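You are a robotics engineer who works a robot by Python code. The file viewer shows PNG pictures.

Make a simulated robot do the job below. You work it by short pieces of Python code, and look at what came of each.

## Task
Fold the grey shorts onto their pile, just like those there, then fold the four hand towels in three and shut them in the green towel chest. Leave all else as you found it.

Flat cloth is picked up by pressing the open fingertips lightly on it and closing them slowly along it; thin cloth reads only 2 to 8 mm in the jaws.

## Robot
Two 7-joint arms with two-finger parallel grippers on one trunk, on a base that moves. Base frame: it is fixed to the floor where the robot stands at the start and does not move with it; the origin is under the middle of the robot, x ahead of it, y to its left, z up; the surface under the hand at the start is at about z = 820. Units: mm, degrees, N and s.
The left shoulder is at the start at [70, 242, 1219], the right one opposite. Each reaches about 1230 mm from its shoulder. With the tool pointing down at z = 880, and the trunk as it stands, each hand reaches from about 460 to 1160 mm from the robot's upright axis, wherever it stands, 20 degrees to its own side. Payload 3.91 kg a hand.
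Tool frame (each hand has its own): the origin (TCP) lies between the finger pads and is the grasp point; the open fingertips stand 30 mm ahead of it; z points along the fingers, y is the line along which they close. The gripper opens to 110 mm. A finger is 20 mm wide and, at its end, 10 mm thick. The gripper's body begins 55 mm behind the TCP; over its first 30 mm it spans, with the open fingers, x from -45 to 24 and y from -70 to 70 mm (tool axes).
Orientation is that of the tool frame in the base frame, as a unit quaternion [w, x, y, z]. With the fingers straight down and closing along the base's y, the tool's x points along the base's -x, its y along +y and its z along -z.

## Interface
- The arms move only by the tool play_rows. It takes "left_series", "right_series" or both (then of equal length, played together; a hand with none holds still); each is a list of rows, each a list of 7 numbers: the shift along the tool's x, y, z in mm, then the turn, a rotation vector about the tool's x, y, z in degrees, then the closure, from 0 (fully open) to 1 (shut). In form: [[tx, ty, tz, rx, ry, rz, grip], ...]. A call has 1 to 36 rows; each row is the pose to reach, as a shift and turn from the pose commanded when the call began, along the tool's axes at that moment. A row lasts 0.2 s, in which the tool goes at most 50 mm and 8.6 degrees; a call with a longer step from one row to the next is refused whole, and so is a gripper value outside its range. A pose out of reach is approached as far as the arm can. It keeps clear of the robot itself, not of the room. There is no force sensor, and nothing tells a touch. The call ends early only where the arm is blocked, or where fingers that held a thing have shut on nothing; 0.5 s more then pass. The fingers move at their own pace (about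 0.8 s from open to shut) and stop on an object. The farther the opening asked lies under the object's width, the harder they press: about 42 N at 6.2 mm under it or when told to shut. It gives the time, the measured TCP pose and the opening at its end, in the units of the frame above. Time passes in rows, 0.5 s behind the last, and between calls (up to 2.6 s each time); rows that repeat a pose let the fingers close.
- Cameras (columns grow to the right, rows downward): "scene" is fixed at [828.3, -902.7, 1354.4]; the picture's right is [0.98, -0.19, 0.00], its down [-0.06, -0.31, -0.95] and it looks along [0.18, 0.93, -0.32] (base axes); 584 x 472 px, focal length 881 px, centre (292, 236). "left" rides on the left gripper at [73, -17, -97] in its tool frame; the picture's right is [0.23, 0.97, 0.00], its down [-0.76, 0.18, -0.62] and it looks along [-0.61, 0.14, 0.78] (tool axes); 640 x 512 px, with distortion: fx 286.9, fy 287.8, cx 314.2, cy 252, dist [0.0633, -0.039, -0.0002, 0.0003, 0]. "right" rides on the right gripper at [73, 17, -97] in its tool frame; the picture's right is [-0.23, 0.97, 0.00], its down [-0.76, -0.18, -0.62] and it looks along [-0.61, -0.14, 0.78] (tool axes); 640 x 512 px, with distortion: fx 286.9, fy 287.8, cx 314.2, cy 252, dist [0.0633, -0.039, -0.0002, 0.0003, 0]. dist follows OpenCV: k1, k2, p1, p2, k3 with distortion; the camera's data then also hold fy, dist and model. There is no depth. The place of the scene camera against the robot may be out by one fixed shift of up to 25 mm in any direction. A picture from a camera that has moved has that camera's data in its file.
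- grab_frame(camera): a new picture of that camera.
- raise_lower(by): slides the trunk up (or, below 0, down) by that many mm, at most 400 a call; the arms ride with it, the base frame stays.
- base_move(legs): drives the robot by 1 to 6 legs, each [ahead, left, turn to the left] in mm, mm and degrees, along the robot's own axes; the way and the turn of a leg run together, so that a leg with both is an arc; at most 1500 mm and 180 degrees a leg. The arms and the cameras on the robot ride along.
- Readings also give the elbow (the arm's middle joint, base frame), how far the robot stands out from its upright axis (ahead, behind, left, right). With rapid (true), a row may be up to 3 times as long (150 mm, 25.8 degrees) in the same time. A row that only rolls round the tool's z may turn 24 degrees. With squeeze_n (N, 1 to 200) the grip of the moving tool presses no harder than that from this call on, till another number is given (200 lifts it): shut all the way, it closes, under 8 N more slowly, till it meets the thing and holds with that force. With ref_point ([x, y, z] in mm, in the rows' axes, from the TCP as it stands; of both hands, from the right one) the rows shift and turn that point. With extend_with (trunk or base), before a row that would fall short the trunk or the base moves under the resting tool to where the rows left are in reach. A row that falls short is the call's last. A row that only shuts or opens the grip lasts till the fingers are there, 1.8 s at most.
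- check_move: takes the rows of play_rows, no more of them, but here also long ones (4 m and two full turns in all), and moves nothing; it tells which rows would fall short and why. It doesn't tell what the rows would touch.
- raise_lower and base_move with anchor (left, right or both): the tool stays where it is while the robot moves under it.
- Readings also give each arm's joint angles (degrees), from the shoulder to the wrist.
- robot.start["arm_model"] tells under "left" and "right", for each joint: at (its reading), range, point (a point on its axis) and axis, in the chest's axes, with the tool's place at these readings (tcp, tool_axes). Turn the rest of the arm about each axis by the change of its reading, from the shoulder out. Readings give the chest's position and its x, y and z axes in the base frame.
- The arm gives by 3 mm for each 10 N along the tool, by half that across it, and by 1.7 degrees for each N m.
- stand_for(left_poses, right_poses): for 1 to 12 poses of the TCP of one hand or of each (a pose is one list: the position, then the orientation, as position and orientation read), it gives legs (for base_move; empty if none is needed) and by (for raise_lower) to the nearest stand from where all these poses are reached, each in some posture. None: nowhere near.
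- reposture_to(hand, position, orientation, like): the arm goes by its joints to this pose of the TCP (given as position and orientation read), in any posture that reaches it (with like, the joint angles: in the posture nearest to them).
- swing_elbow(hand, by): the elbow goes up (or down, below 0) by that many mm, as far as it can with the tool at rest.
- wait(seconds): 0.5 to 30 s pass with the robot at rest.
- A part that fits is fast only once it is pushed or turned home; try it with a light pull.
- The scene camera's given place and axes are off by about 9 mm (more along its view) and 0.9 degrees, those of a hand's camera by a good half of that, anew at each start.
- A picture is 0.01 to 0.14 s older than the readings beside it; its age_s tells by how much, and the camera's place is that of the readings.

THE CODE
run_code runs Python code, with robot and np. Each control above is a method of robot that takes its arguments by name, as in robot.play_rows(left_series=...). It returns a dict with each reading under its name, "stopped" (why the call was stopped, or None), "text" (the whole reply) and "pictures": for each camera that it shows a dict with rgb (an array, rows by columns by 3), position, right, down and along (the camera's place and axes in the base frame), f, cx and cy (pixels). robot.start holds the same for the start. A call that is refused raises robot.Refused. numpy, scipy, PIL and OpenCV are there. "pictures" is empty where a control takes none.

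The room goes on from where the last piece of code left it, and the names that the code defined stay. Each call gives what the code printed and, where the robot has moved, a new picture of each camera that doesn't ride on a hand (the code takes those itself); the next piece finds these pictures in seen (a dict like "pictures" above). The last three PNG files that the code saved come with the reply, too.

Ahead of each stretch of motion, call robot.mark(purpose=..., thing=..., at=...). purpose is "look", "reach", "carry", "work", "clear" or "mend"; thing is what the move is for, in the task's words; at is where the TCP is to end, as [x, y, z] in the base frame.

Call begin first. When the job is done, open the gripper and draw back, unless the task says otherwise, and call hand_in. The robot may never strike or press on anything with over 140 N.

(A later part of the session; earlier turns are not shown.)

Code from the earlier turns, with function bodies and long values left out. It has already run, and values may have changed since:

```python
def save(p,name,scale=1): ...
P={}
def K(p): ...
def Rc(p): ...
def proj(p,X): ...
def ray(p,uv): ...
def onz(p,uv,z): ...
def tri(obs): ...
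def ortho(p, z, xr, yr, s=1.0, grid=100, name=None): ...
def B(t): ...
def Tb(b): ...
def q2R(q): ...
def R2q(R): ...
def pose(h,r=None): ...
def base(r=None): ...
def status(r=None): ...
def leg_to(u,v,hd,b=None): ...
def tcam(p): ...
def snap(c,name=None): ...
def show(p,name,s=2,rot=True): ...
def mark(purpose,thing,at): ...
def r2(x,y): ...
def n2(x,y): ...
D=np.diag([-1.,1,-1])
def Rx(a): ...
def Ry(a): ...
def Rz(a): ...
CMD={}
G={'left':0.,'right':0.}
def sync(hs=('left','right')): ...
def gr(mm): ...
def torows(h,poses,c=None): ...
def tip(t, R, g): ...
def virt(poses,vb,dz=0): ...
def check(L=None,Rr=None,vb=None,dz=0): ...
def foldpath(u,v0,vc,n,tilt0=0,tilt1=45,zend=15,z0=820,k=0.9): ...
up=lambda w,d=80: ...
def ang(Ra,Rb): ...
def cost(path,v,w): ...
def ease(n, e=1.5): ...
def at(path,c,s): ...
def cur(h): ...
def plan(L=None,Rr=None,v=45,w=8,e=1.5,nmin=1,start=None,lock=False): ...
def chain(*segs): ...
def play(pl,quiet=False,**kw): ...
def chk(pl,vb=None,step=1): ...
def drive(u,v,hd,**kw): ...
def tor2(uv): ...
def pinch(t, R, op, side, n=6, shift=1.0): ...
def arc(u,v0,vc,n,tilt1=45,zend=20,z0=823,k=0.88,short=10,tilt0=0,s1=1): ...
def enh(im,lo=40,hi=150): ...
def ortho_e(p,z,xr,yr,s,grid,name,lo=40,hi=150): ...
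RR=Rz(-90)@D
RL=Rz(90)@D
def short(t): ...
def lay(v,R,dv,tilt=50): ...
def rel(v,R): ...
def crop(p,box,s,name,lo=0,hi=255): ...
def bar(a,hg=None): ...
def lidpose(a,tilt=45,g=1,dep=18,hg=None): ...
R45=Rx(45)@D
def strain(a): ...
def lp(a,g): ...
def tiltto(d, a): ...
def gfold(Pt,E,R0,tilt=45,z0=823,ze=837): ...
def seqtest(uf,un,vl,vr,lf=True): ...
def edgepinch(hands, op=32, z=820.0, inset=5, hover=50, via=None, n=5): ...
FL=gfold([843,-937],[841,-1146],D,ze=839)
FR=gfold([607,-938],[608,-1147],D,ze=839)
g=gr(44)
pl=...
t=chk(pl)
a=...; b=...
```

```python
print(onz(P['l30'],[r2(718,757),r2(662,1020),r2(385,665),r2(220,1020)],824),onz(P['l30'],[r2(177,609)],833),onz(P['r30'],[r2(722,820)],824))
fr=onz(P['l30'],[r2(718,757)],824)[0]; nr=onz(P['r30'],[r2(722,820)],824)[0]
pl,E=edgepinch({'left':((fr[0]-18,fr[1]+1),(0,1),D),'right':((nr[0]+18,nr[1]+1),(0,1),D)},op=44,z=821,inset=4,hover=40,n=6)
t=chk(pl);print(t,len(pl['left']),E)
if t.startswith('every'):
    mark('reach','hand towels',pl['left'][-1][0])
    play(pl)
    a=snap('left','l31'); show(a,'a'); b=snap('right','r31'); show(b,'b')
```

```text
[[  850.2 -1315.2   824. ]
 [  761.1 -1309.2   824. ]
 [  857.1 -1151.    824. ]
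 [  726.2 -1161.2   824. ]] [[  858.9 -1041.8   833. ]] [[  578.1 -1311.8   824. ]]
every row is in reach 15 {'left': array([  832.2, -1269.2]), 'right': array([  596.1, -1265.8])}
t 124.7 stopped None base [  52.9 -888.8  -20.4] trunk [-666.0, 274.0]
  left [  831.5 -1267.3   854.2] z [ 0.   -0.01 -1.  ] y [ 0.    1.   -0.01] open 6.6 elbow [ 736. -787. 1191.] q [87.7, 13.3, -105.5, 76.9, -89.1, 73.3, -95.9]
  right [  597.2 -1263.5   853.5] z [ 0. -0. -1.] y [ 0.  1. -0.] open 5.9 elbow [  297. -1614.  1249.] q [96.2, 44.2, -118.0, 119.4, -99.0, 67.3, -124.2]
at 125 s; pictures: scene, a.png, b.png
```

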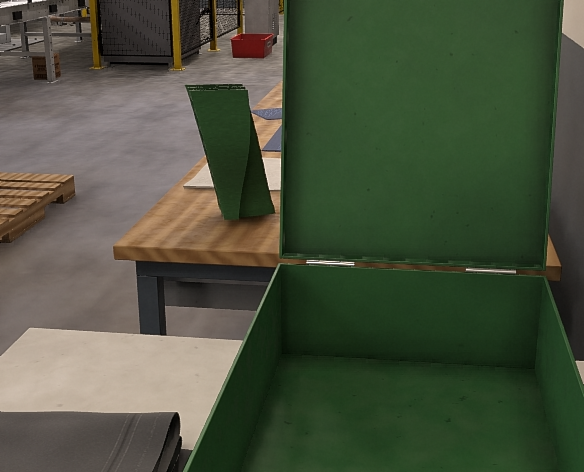

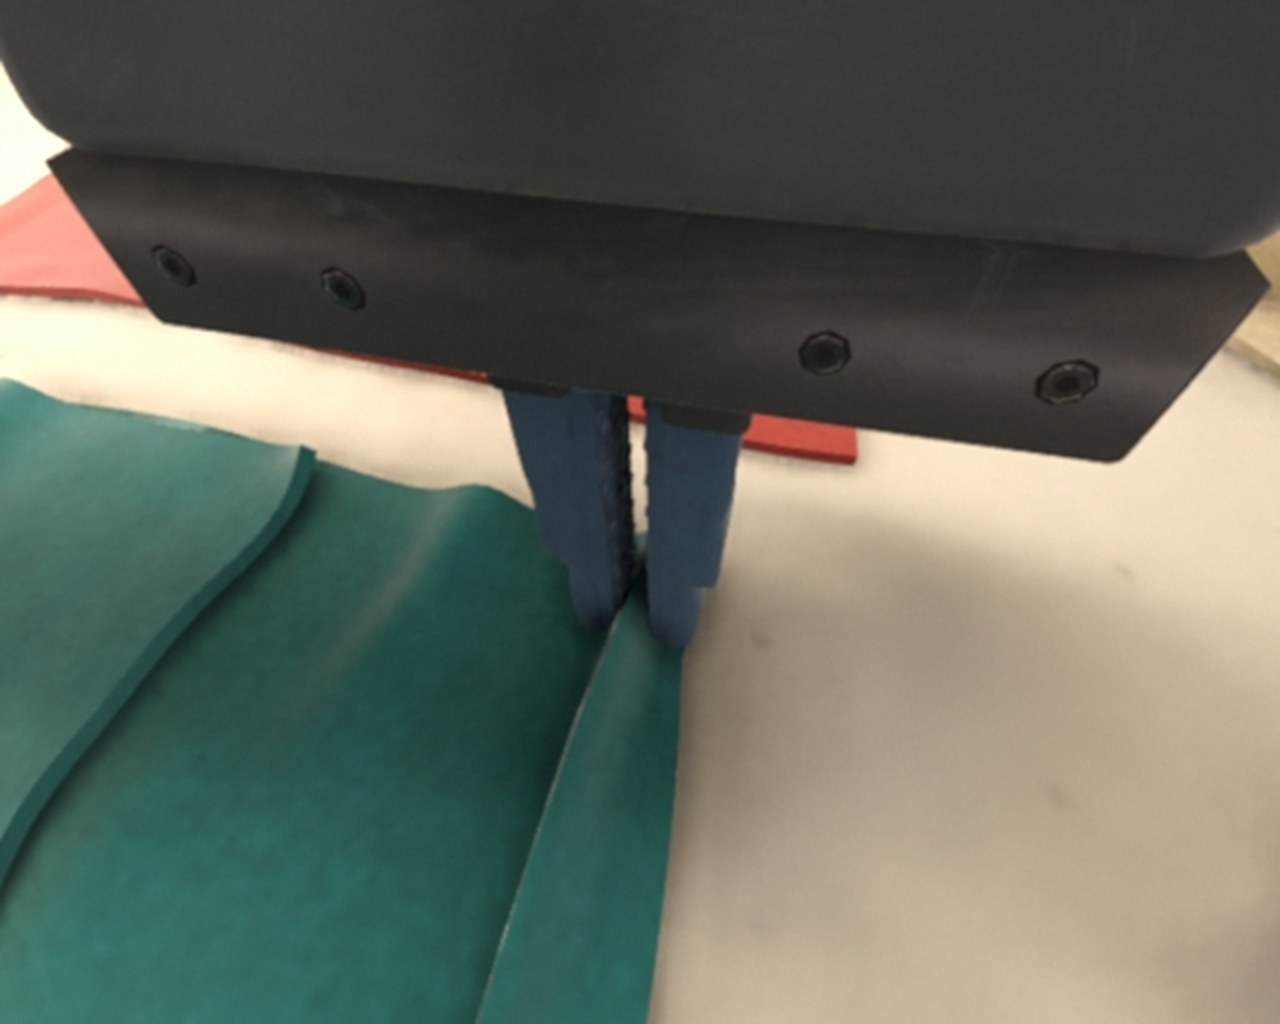

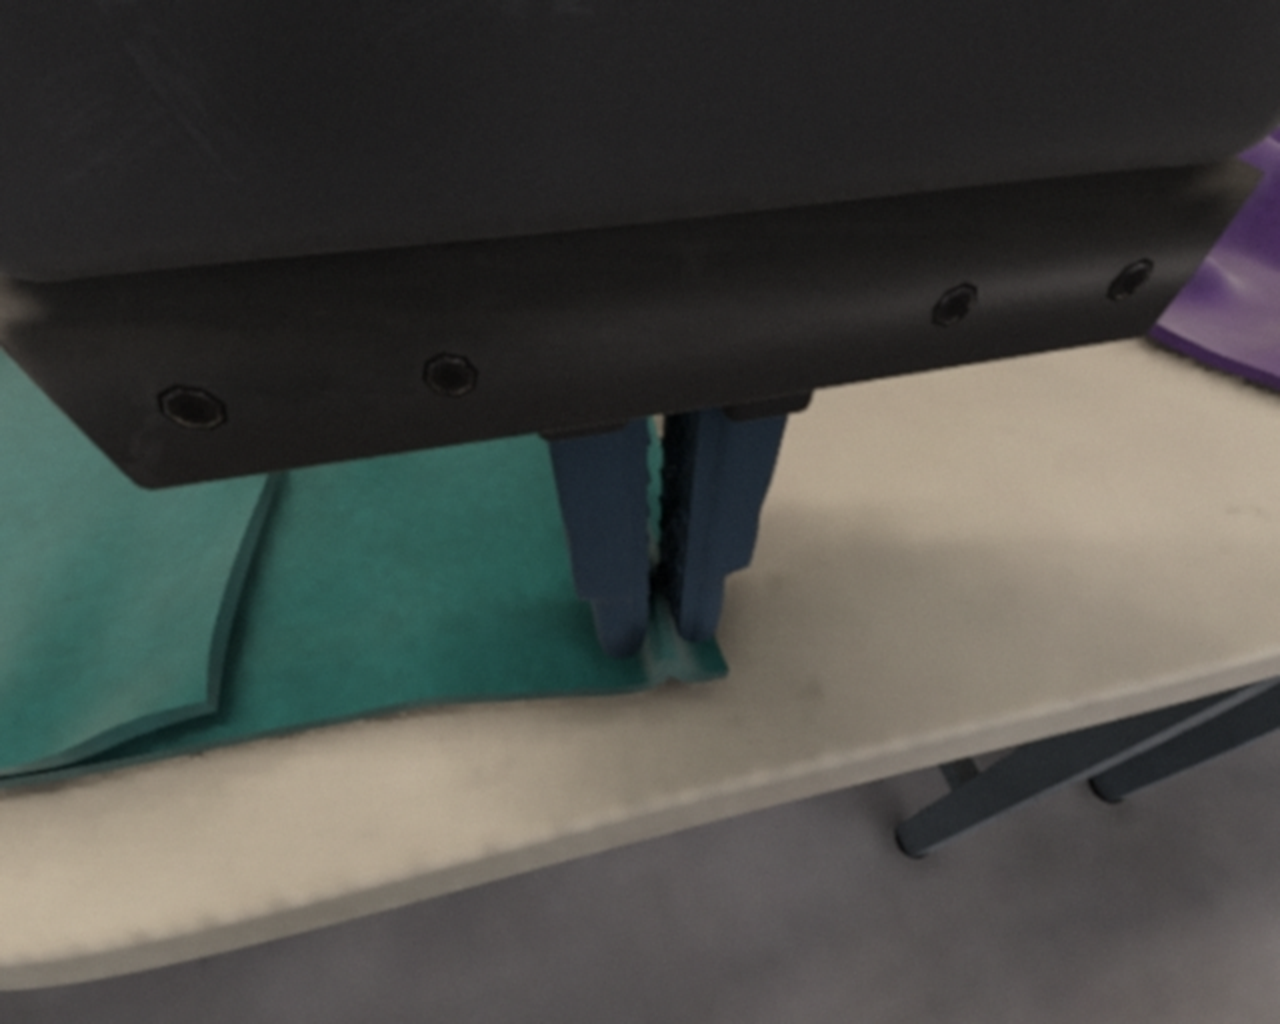

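```python
def release(Ep,d,R0,ze,op=24):
    d=np.array([d[0],d[1],0.]); Ep=np.array([Ep[0],Ep[1],ze]); R=tiltto(d,45)@R0
    upv=-d*.707+np.array([0,0,.707])
    return [tip(Ep+upv*(op-6)/2*.8,R,gr(op))],[tip(Ep+d*48+[0,0,32],tiltto(d,38)@R0,gr(op+6))]
El,Er=[840,-1093],[606,-1091]
FL=gfold(E['left'],El,D,ze=843); FR=gfold(E['right'],Er,D,ze=843)
rl,rr=release(El,(0,1),D,843),release(Er,(0,1),D,843)
pl=chain(dict(L=FL,Rr=FR,v=22,lock=True),dict(L=rl[0],Rr=rr[0],nmin=3,e=0),
  dict(L=rl[1]+[tip([850,-1030,960],Rx(-15)@D,gr(50)),tip([850,-1060,1000],D,gr(50))],Rr=rr[1]+[tip([600,-1030,960],Rx(-15)@D,gr(50)),tip([590,-1100,1020],D,gr(50))],v=35,lock=True))
t=chk(pl);print(t,len(pl['left']))
if t.startswith('every'):
    mark('work','hand towels',FL[-1][0])
    play(pl)
    a=snap('left','l32'); show(a,'a'); b=snap('right','r32'); show(b,'b'); ortho(b,832,(540,900),(-1280,-940),2.5,20,'c');
```

```text
every row is in reach 25
t 130.7 stopped None base [  52.9 -888.8  -20.4] trunk [-666.0, 274.0]
  left [  850.1 -1057.4  1030.3] z [-0. -0. -1.] y [ 0.  1. -0.] open 50.3 elbow [ 730. -566. 1280.] q [98.2, 36.7, -100.2, 99.0, -84.7, 83.2, -98.2]
  right [  590.4 -1098.2  1050.6] z [ 0. -0. -1.] y [-0.  1. -0.] open 49.9 elbow [  379. -1546.  1324.] q [103.4, 32.8, -101.0, 125.4, -83.7, 80.7, -109.5]
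at 131 s; pictures: scene, a.png, b.png, c.png
```

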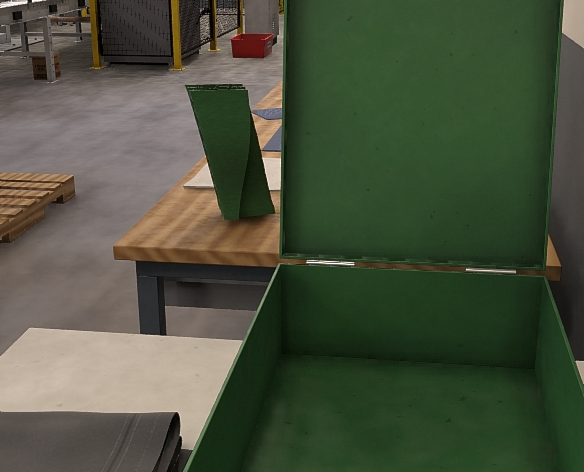

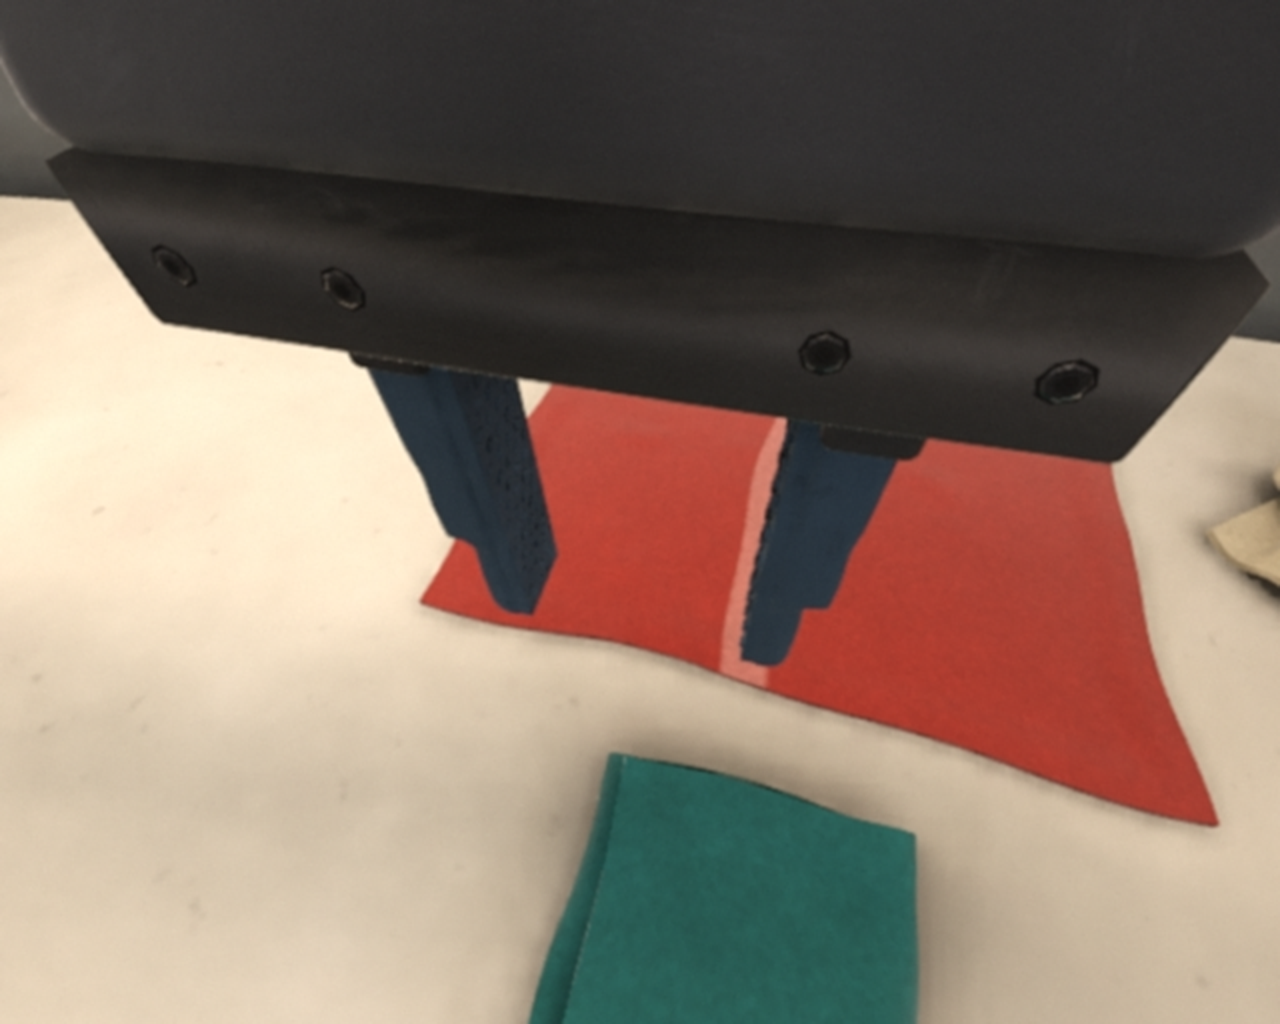

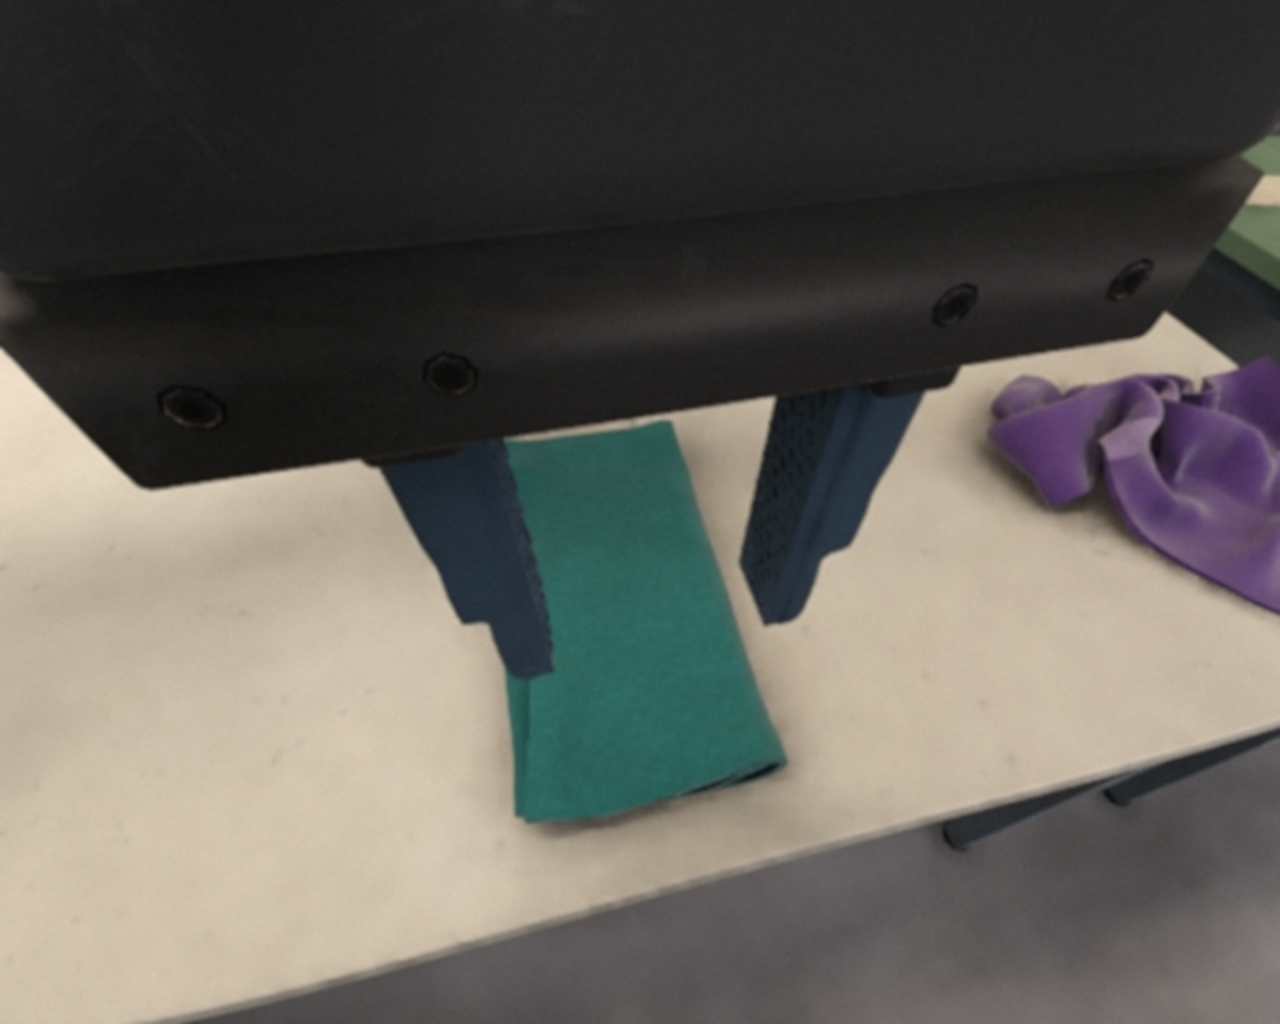

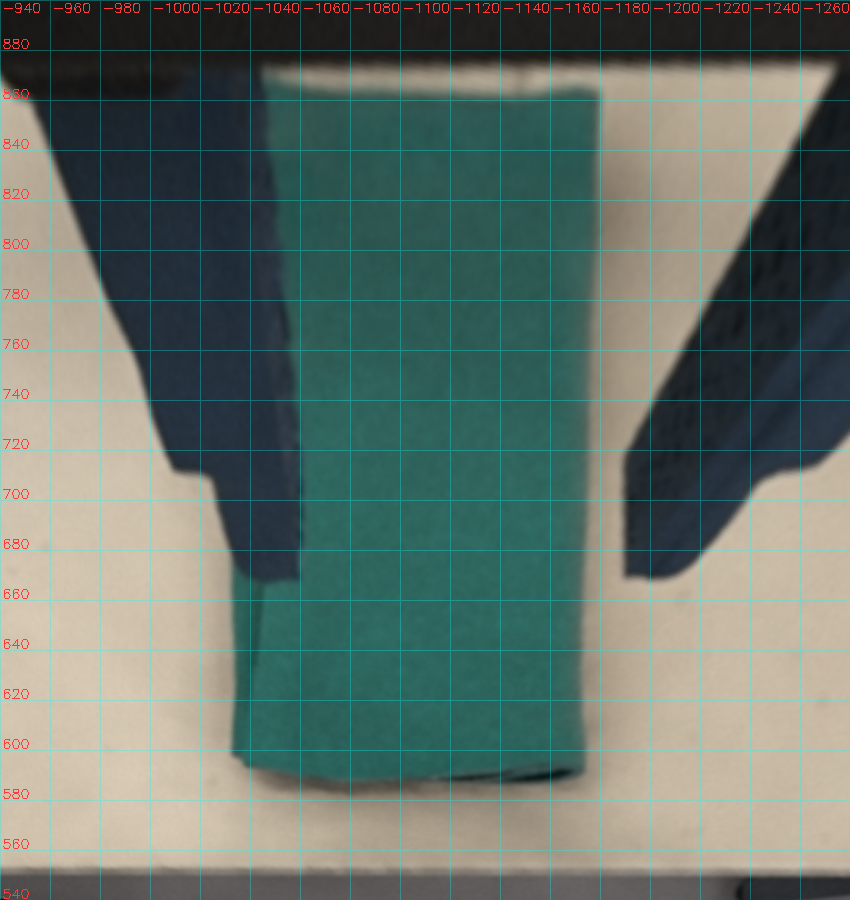

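```python
sync()
def endR(d,R0,t): return tiltto(-np.array(d,float),t)@R0     # d points into the towel; the hand leans outward
def endpose(e,d,R0,op,tilt,zi,inner,g=None):
    # the inner finger's pad edge stands `inner` mm inside the end e, at height zi
    d3=np.array([d[0],d[1],0.]); R=endR(d,R0,tilt); y=R[:,1]*np.sign(R[:,1]@d3)
    return tip(np.array([e[0],e[1],zi])+d3*inner-y*op/2,R,gr(op) if g is None else g)
def endgrab(e,d,R0,zi=830,op=62,n=7):
    out=[]
    for i in range(1,n+2):
        s=min(1,max(0,(i-.5)/n)); o=op+(22-op)*s
        out.append(endpose(e,d,R0,o,7.5+9*s,zi,op-2,g=gr(max(0,op+(14-op)*i/n)) if i<=n else 1))
    return out
eF,eN=np.array([862,-1107.]),np.array([589,-1104.]); dF=(eN-eF)/np.linalg.norm(eN-eF); dN=-dF
HL=[endpose(eF,dF,RL,62,7.5,z,60) for z in (885,842,830)]; HR=[endpose(eN,dN,RR,62,7.5,z,60) for z in (885,842,830)]
pl=chain(dict(L=HL[:1],Rr=HR[:1],v=45,w=8.4),dict(L=HL[1:2],Rr=HR[1:2],v=22,e=0),dict(L=HL[2:],Rr=HR[2:],v=6.1,e=0))
GL,GR=endgrab(eF,dF,RL),endgrab(eN,dN,RR)
t=check(pl['left']+GL,pl['right']+GR);print(t,len(pl['left']),GL[-1][0],GR[-1][0])
if t.startswith('every'):
    mark('reach','hand towels',pl['left'][-1][0])
    play(pl); print(CMD['left'][0],CMD['right'][0])
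    a=snap('left','l33'); show(a,'a'); b=snap('right','r33'); show(b,'b')
```

```text
every row is in reach 17 [  821.07064013 -1106.42934769   855.64061187] [  629.92935987 -1104.57065231   855.64061187]
t 134.8 stopped None base [  52.9 -888.8  -20.4] trunk [-666.0, 274.0]
  left [  836.  -1106.6   857.6] z [-0.13  0.01 -0.99] y [-0.99  0.    0.13] open 61.5 elbow [ 745. -637. 1202.] q [89.0, 29.1, -106.6, 90.1, -83.9, 74.2, -10.5]
  right [  613.7 -1104.2   856.1] z [ 0.13  0.   -0.99] y [ 0.99 -0.    0.13] open 62.0 elbow [  398. -1542.  1202.] q [89.2, 31.3, -109.9, 122.0, -109.8, 71.1, -15.3]
[  836.6539945  -1106.38081313   855.69727817] [  614.3460055  -1104.61918687   855.69727817]
at 135 s; pictures: scene, a.png, b.png
```

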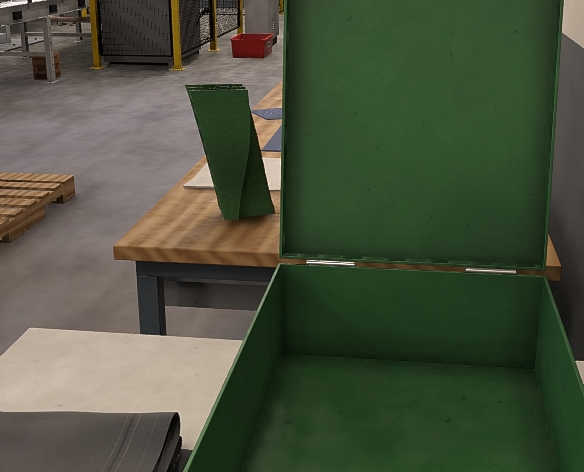

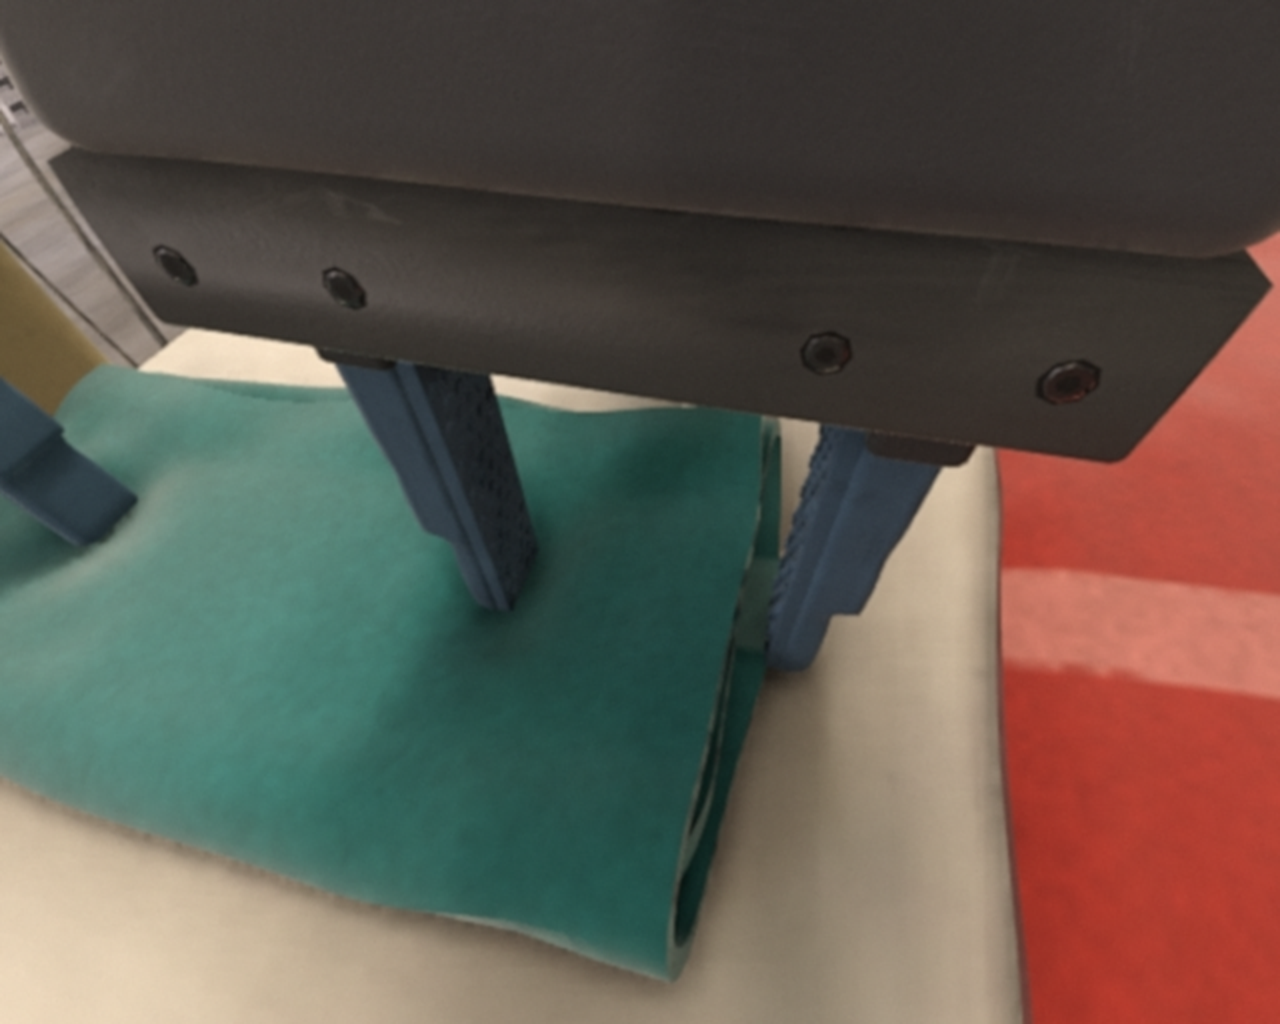

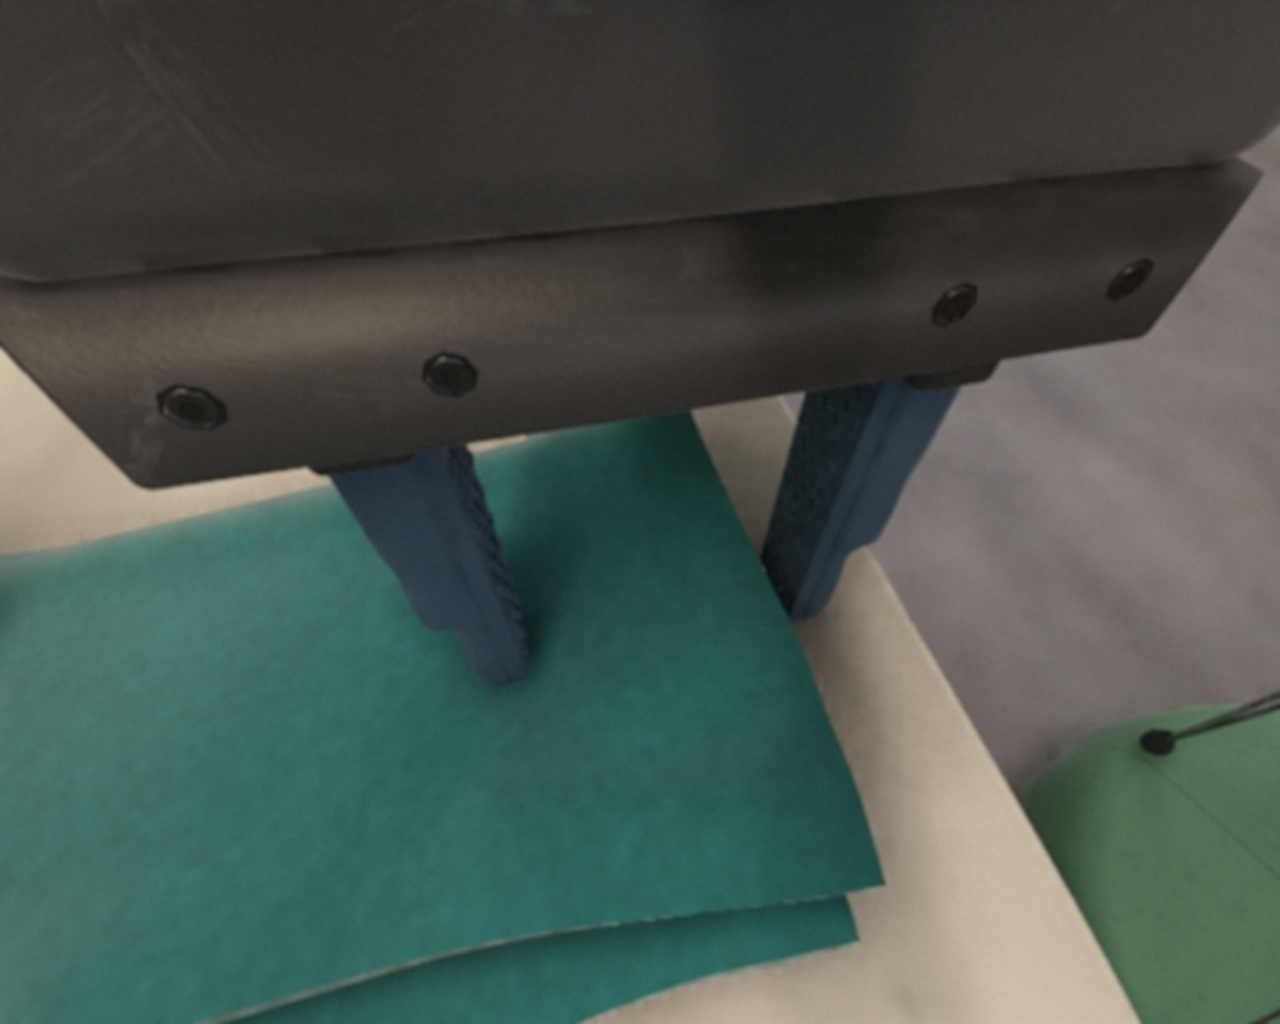

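```python
GL,GR=endgrab(eF,dF,RL,zi=829.5),endgrab(eN,dN,RR,zi=828.5)
play({'left':GL,'right':GR})
mark('carry','hand towels',[1089,215,865])
play(plan(L=[(GL[-1][0]+[-3,0,60],GL[-1][1],1)],Rr=[(GR[-1][0]+[3,0,61],GR[-1][1],1)],v=20))
a=snap('left','l34'); show(a,'a'); b=snap('right','r34'); show(b,'b')
```

```text
t 137.2 stopped None base [  52.9 -888.8  -20.4] trunk [-666.0, 274.0]
  left [  821.4 -1106.5   856.9] z [-0.28  0.   -0.96] y [-0.96 -0.    0.28] open 9.3 elbow [ 744. -640. 1189.] q [87.4, 28.9, -105.0, 87.8, -75.6, 77.2, -14.3]
  right [  628.7 -1104.9   856.6] z [ 0.28  0.01 -0.96] y [0.96 0.   0.28] open 10.8 elbow [  394. -1546.  1200.] q [89.0, 32.0, -110.7, 123.4, -119.9, 68.7, -11.3]
t 139.4 stopped None base [  52.9 -888.8  -20.4] trunk [-666.0, 274.0]
  left [  818.1 -1105.8   914.5] z [-0.29  0.01 -0.96] y [-0.96 -0.    0.29] open 9.2 elbow [ 744. -629. 1218.] q [90.4, 30.1, -103.2, 90.3, -73.8, 80.3, -12.7]
  right [  632.3 -1104.4   914.6] z [ 0.28  0.   -0.96] y [ 0.96 -0.    0.28] open 10.8 elbow [  390. -1550.  1236.] q [92.8, 32.6, -107.9, 125.0, -114.5, 71.0, -12.4]
at 139 s; pictures: scene, a.png, b.png
```

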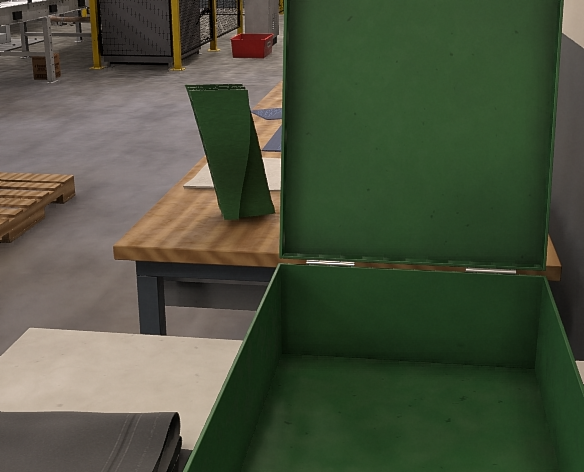

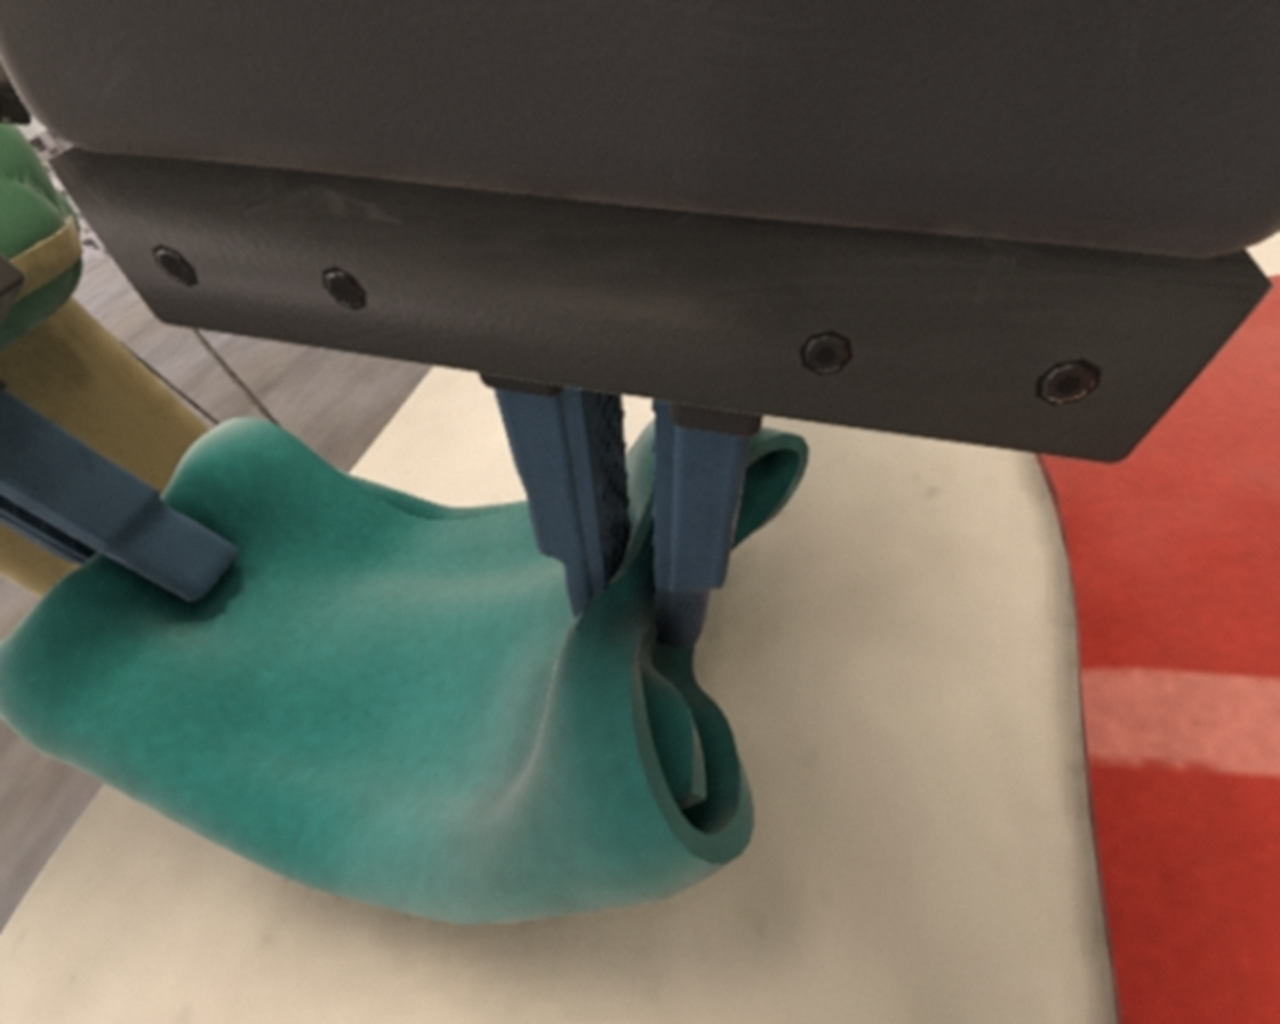

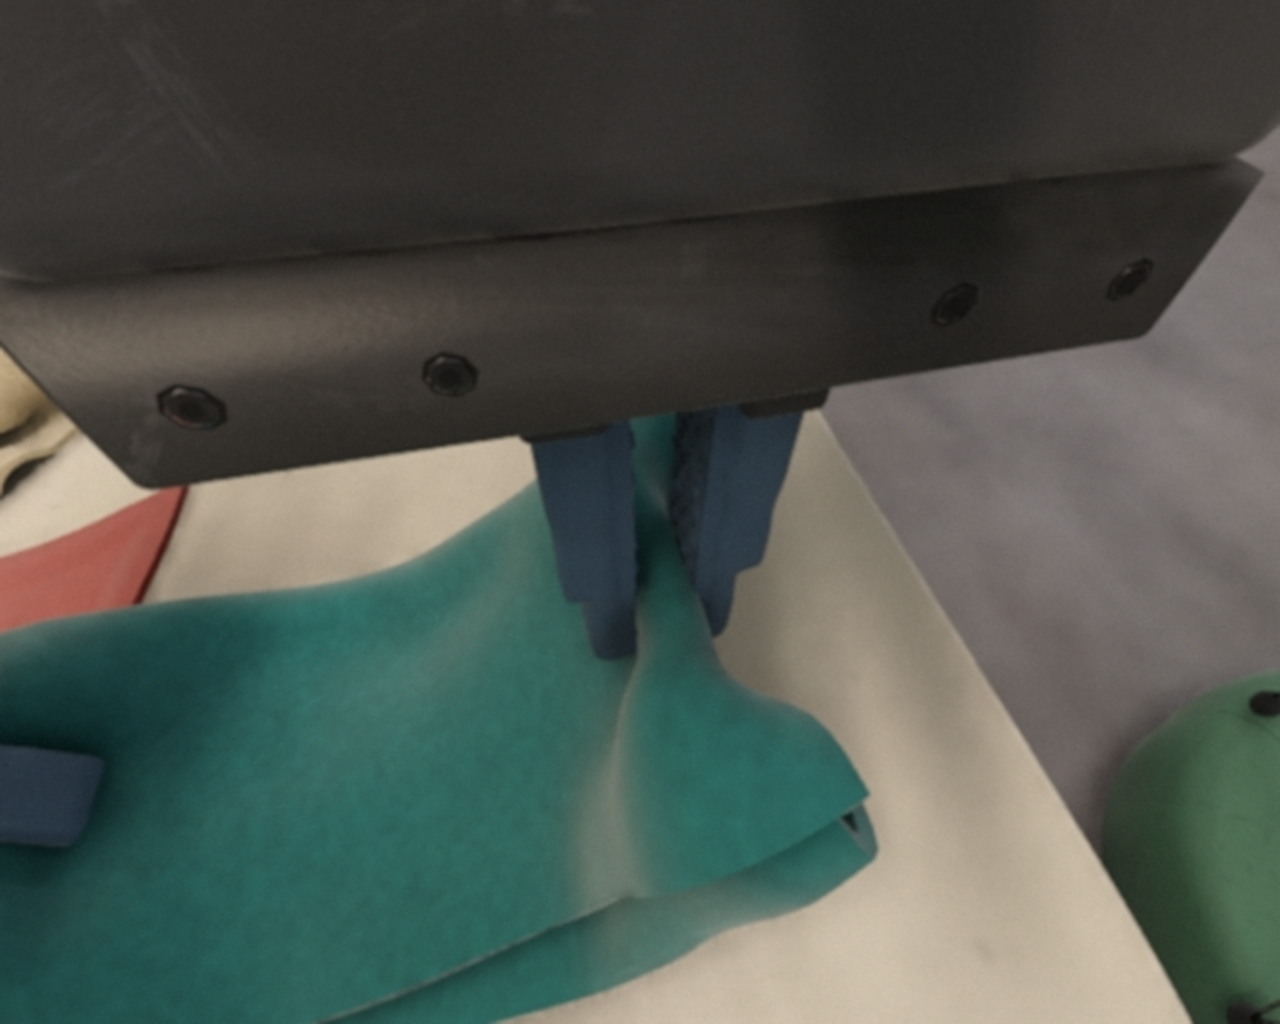

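```python
def tipof(w): return w[0]+30*w[1][:,2]
def pairnow():
    l,r=cur('left'),cur('right'); a,b=tipof(l),tipof(r); c=(a+b)/2; yaw=np.degrees(np.arctan2(*(a-b)[1::-1]))
    return c,yaw,l,r
def pairpath(way,spread=0):
    # way: list of (centre, yaw); the hands keep their places against each other
    c,yaw,l,r=pairnow(); L=[];Rr=[]; c0,y0=c,yaw
    for c1,y1 in way:
        c1=np.array(c1,float); n=max(1,int(abs(y1-y0)/6))
        for s in np.linspace(0,1,n+1)[1:]:
            M=Rz(y0+(y1-y0)*s-yaw); cc=c0+(c1-c0)*s
            L.append((cc+M@(l[0]-c),M@l[1],l[2])); Rr.append((cc+M@(r[0]-c),M@r[1],r[2]))
        c0,y0=c1,y1
    return L,Rr
CH=(250,-150,10)
def here_for(pt,yaw,vb):
    b=base(); M=Rz(b[2]-vb[2]); q=M@(np.array(pt,float)-[vb[0],vb[1],0])+[b[0],b[1],0]; return q,yaw+b[2]-vb[2]
q,y=here_for([1089,150,1040],90,CH); print(q,y,pairnow()[:2])
L,Rr=pairpath([(q,y)]); pl=plan(L=L,Rr=Rr,v=35,w=7,lock=True)
t=chk(pl);print(t,len(pl['left']))
L2,R2=pairpath([([1089,150,1040],90),([1089,150,830],90)]);t2=check(L2,R2,CH);print(t2)
if t.startswith('every') and t2.startswith('every'):
    play(pl); drive(*CH)
    a=snap('left','l35'); show(a,'a'); b=snap('right','r35'); show(b,'b')
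```

```text
[  928.31208777 -1054.6452267   1040.        ] 59.599999999999994 (array([  725.5       , -1105.5       ,   886.37601983]), np.float64(-0.569677158469212))
every row is in reach 11
left hand would fall short: row 1, 2, 3, 4, 5, 6 (row 1: joint 2 at its end (1 is at the shoulder); short by 490.0 mm and 11.0 degrees; another posture of the arm reaches the last pose; with extend_with the robot looks for a place from which the rows are in reach)
right hand would fall short: row 1 (row 1: joint 4 at its end (1 is at the shoulder); short by 642.0 mm and 15.0 degrees; the last pose is in reach with the trunk moved by 100.0 mm; with extend_with the robot looks for a place from which the rows are in reach)
at 139 s; pictures: scene
```

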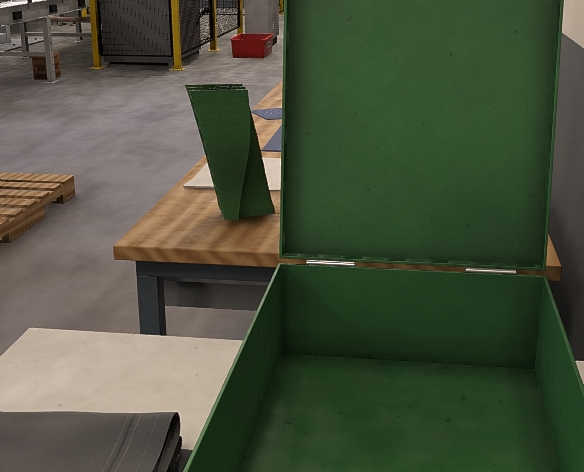

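```python
t2=check(L2[-2:],R2[-2:],CH);print(t2)
if t.startswith('every') and t2.startswith('every'):
    play(pl); drive(*CH)
    a=snap('left','l35'); show(a,'a'); b=snap('right','r35'); show(b,'b')
```

```text
every row is in reach
t 142.8 stopped None base [  52.9 -888.8  -20.4] trunk [-666.0, 274.0]
  left [ 975.5 -974.2 1069.5] z [-0.14 -0.24 -0.96] y [-0.48 -0.83  0.28] open 8.7 elbow [ 712. -508. 1291.] q [100.4, 43.0, -101.7, 84.5, -68.0, 77.8, 28.8]
  right [  880.8 -1135.5  1068.6] z [ 0.14  0.25 -0.96] y [0.48 0.83 0.29] open 10.0 elbow [  446. -1489.  1279.] q [96.9, 23.9, -95.7, 87.2, -78.8, 71.1, -108.4]
t 148.4 stopped None base [ 251.4 -155.2   10.4] trunk [-667.0, 273.0]
  left [1085.8  241.6 1069.3] z [-0.   -0.28 -0.96] y [ 0.01 -0.96  0.28] open 8.6 elbow [ 623.  509. 1291.] q [100.4, 43.0, -101.7, 84.5, -68.0, 77.8, 28.8]
  right [1086.7   54.9 1068.5] z [-0.    0.29 -0.96] y [-0.01  0.96  0.29] open 9.8 elbow [ 893. -472. 1279.] q [96.9, 23.9, -95.7, 87.2, -78.8, 71.1, -108.4]
at 148 s; pictures: scene, a.png, b.png
```

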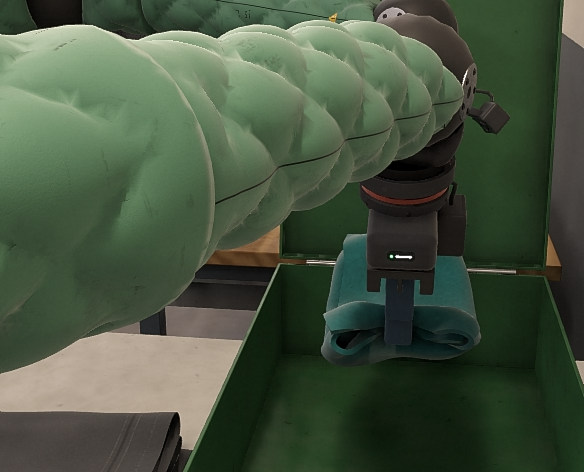

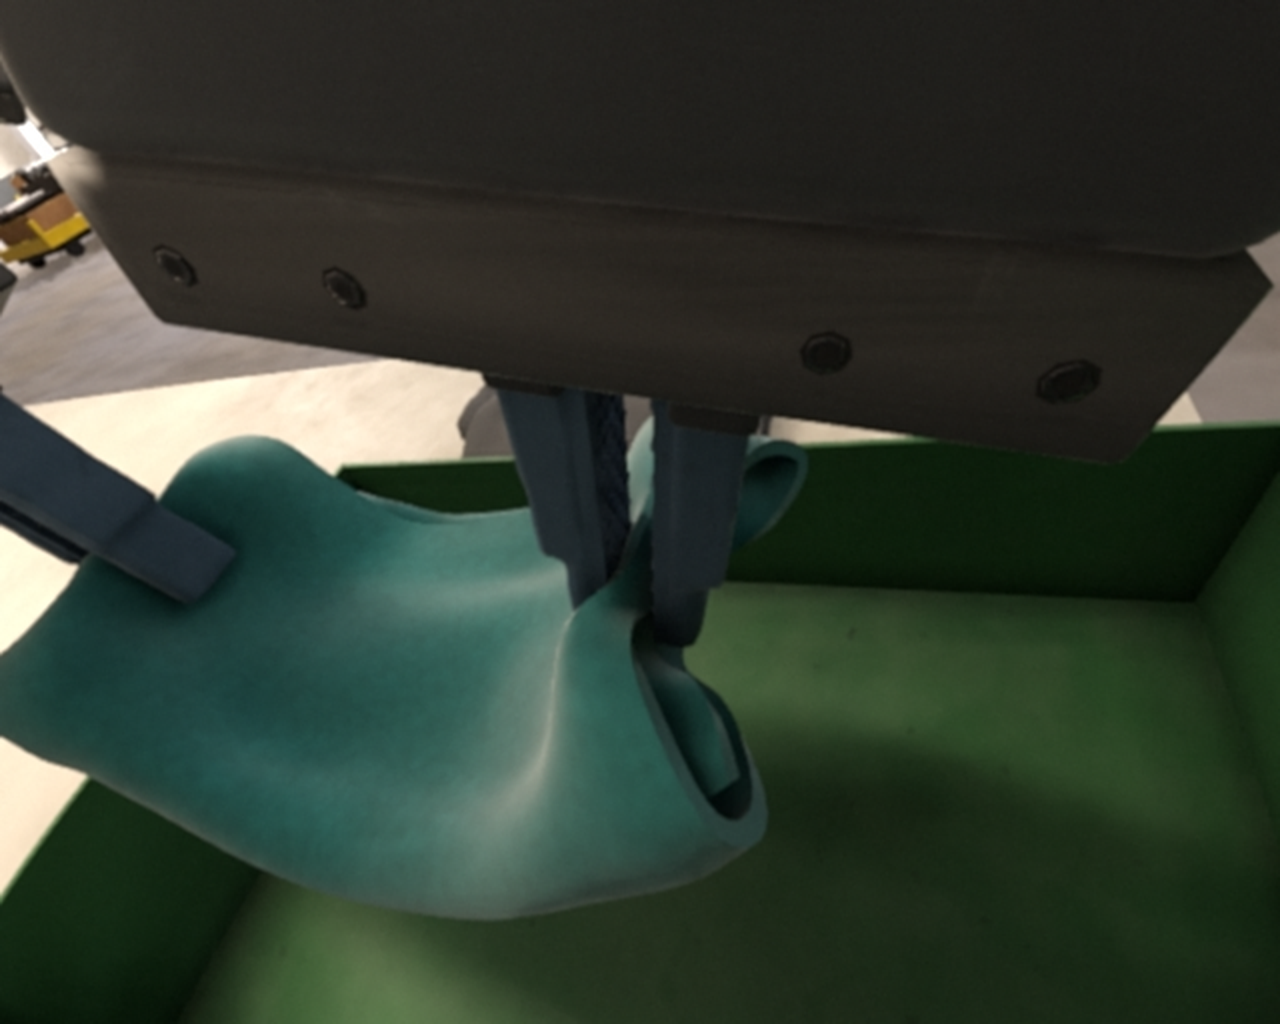

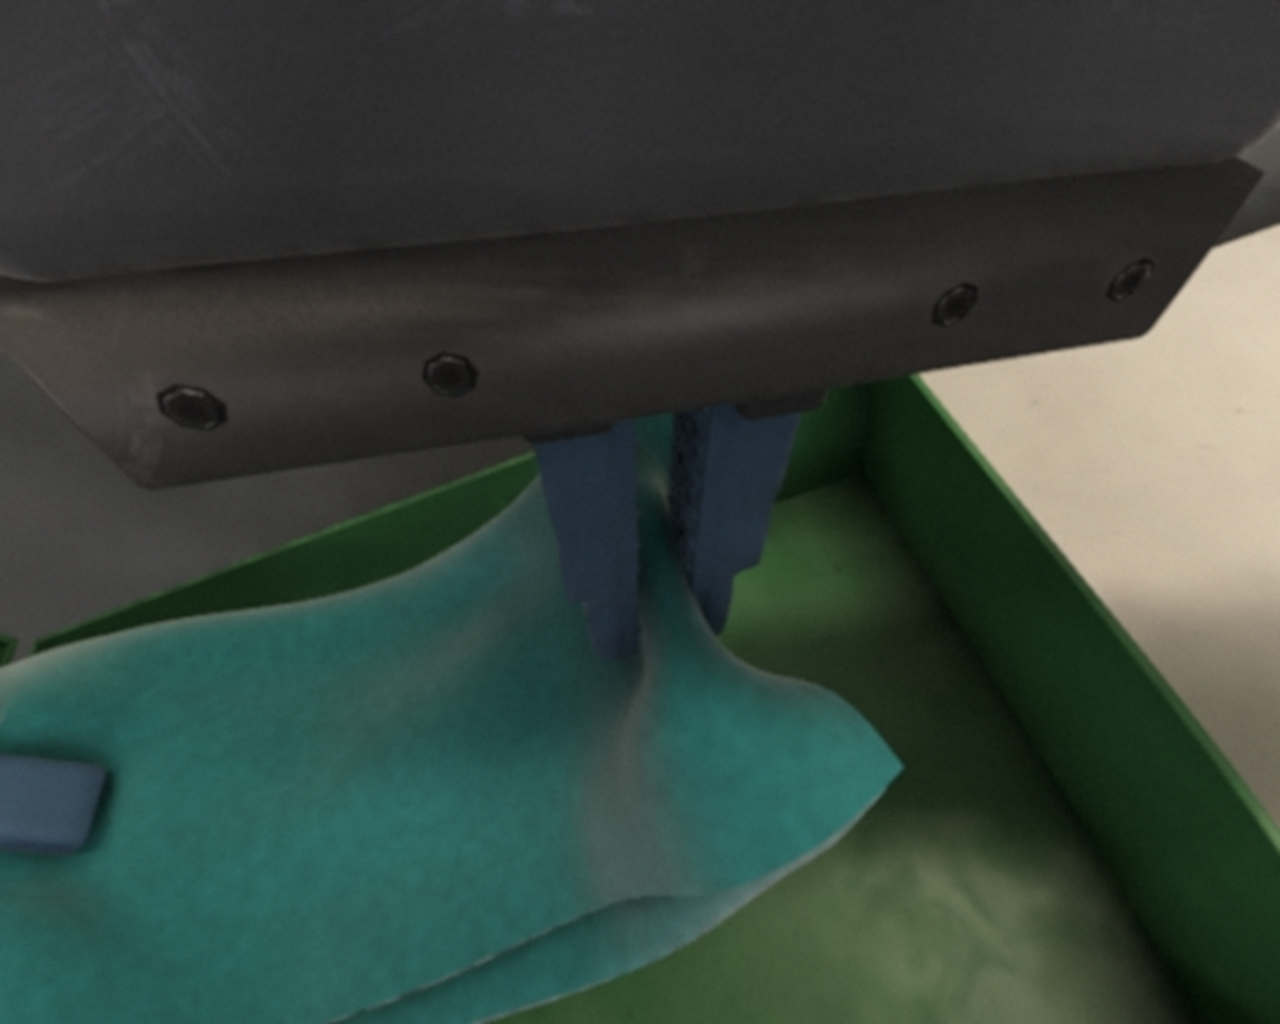

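```python
def setdown(c,zf):
    # zf: height of what the towel comes to lie on
    L,Rr=pairpath([([c[0],c[1],zf+60],90)]); L2,R2=pairpath([([c[0],c[1],zf+13],90)])
    segs=[dict(L=L[-1:],Rr=Rr[-1:],v=35),dict(L=L2[-1:],Rr=R2[-1:],v=14)]
    o={};u={}
    for k,w,d in (('L',L2[-1],np.array([0,-1.])),('Rr',R2[-1],np.array([0,1.]))):
        R0=Rz(180)@D if (w[1][0,0]>0) else D
        e=tipof(w)[:2]+d*6
        o[k]=[endpose(e,d,R0,54,8,zf+18,0)]; u[k]=[endpose(e,d,R0,54,6,zf+60,-3),endpose(e,d,R0,54,0,1010,-10)]
    return chain(*segs,dict(nmin=4,e=0,**o),dict(v=40,**u))
pl=setdown([1089,165],824)
t=chk(pl);print(t,len(pl['left']))
if t.startswith('every'):
    play(pl)
    a=snap('left','l36'); show(a,'a'); b=snap('right','r36'); show(b,'b')
```

```text
every row is in reach 21
t 153.1 stopped None base [ 251.4 -155.3   10.4] trunk [-667.0, 273.0]
  left [1089.4  280.4 1039.9] z [-0. -0. -1.] y [-0. -1.  0.] open 54.3 elbow [ 632.  496. 1310.] q [103.3, 41.0, -108.7, 84.4, -79.4, 80.9, 30.6]
  right [1088.5   48.4 1039.9] z [ 0.  0. -1.] y [-0.  1.  0.] open 54.0 elbow [ 896. -422. 1299.] q [99.2, 18.4, -101.6, 83.0, -80.8, 81.9, -106.7]
at 153 s; pictures: scene, a.png, b.png
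```

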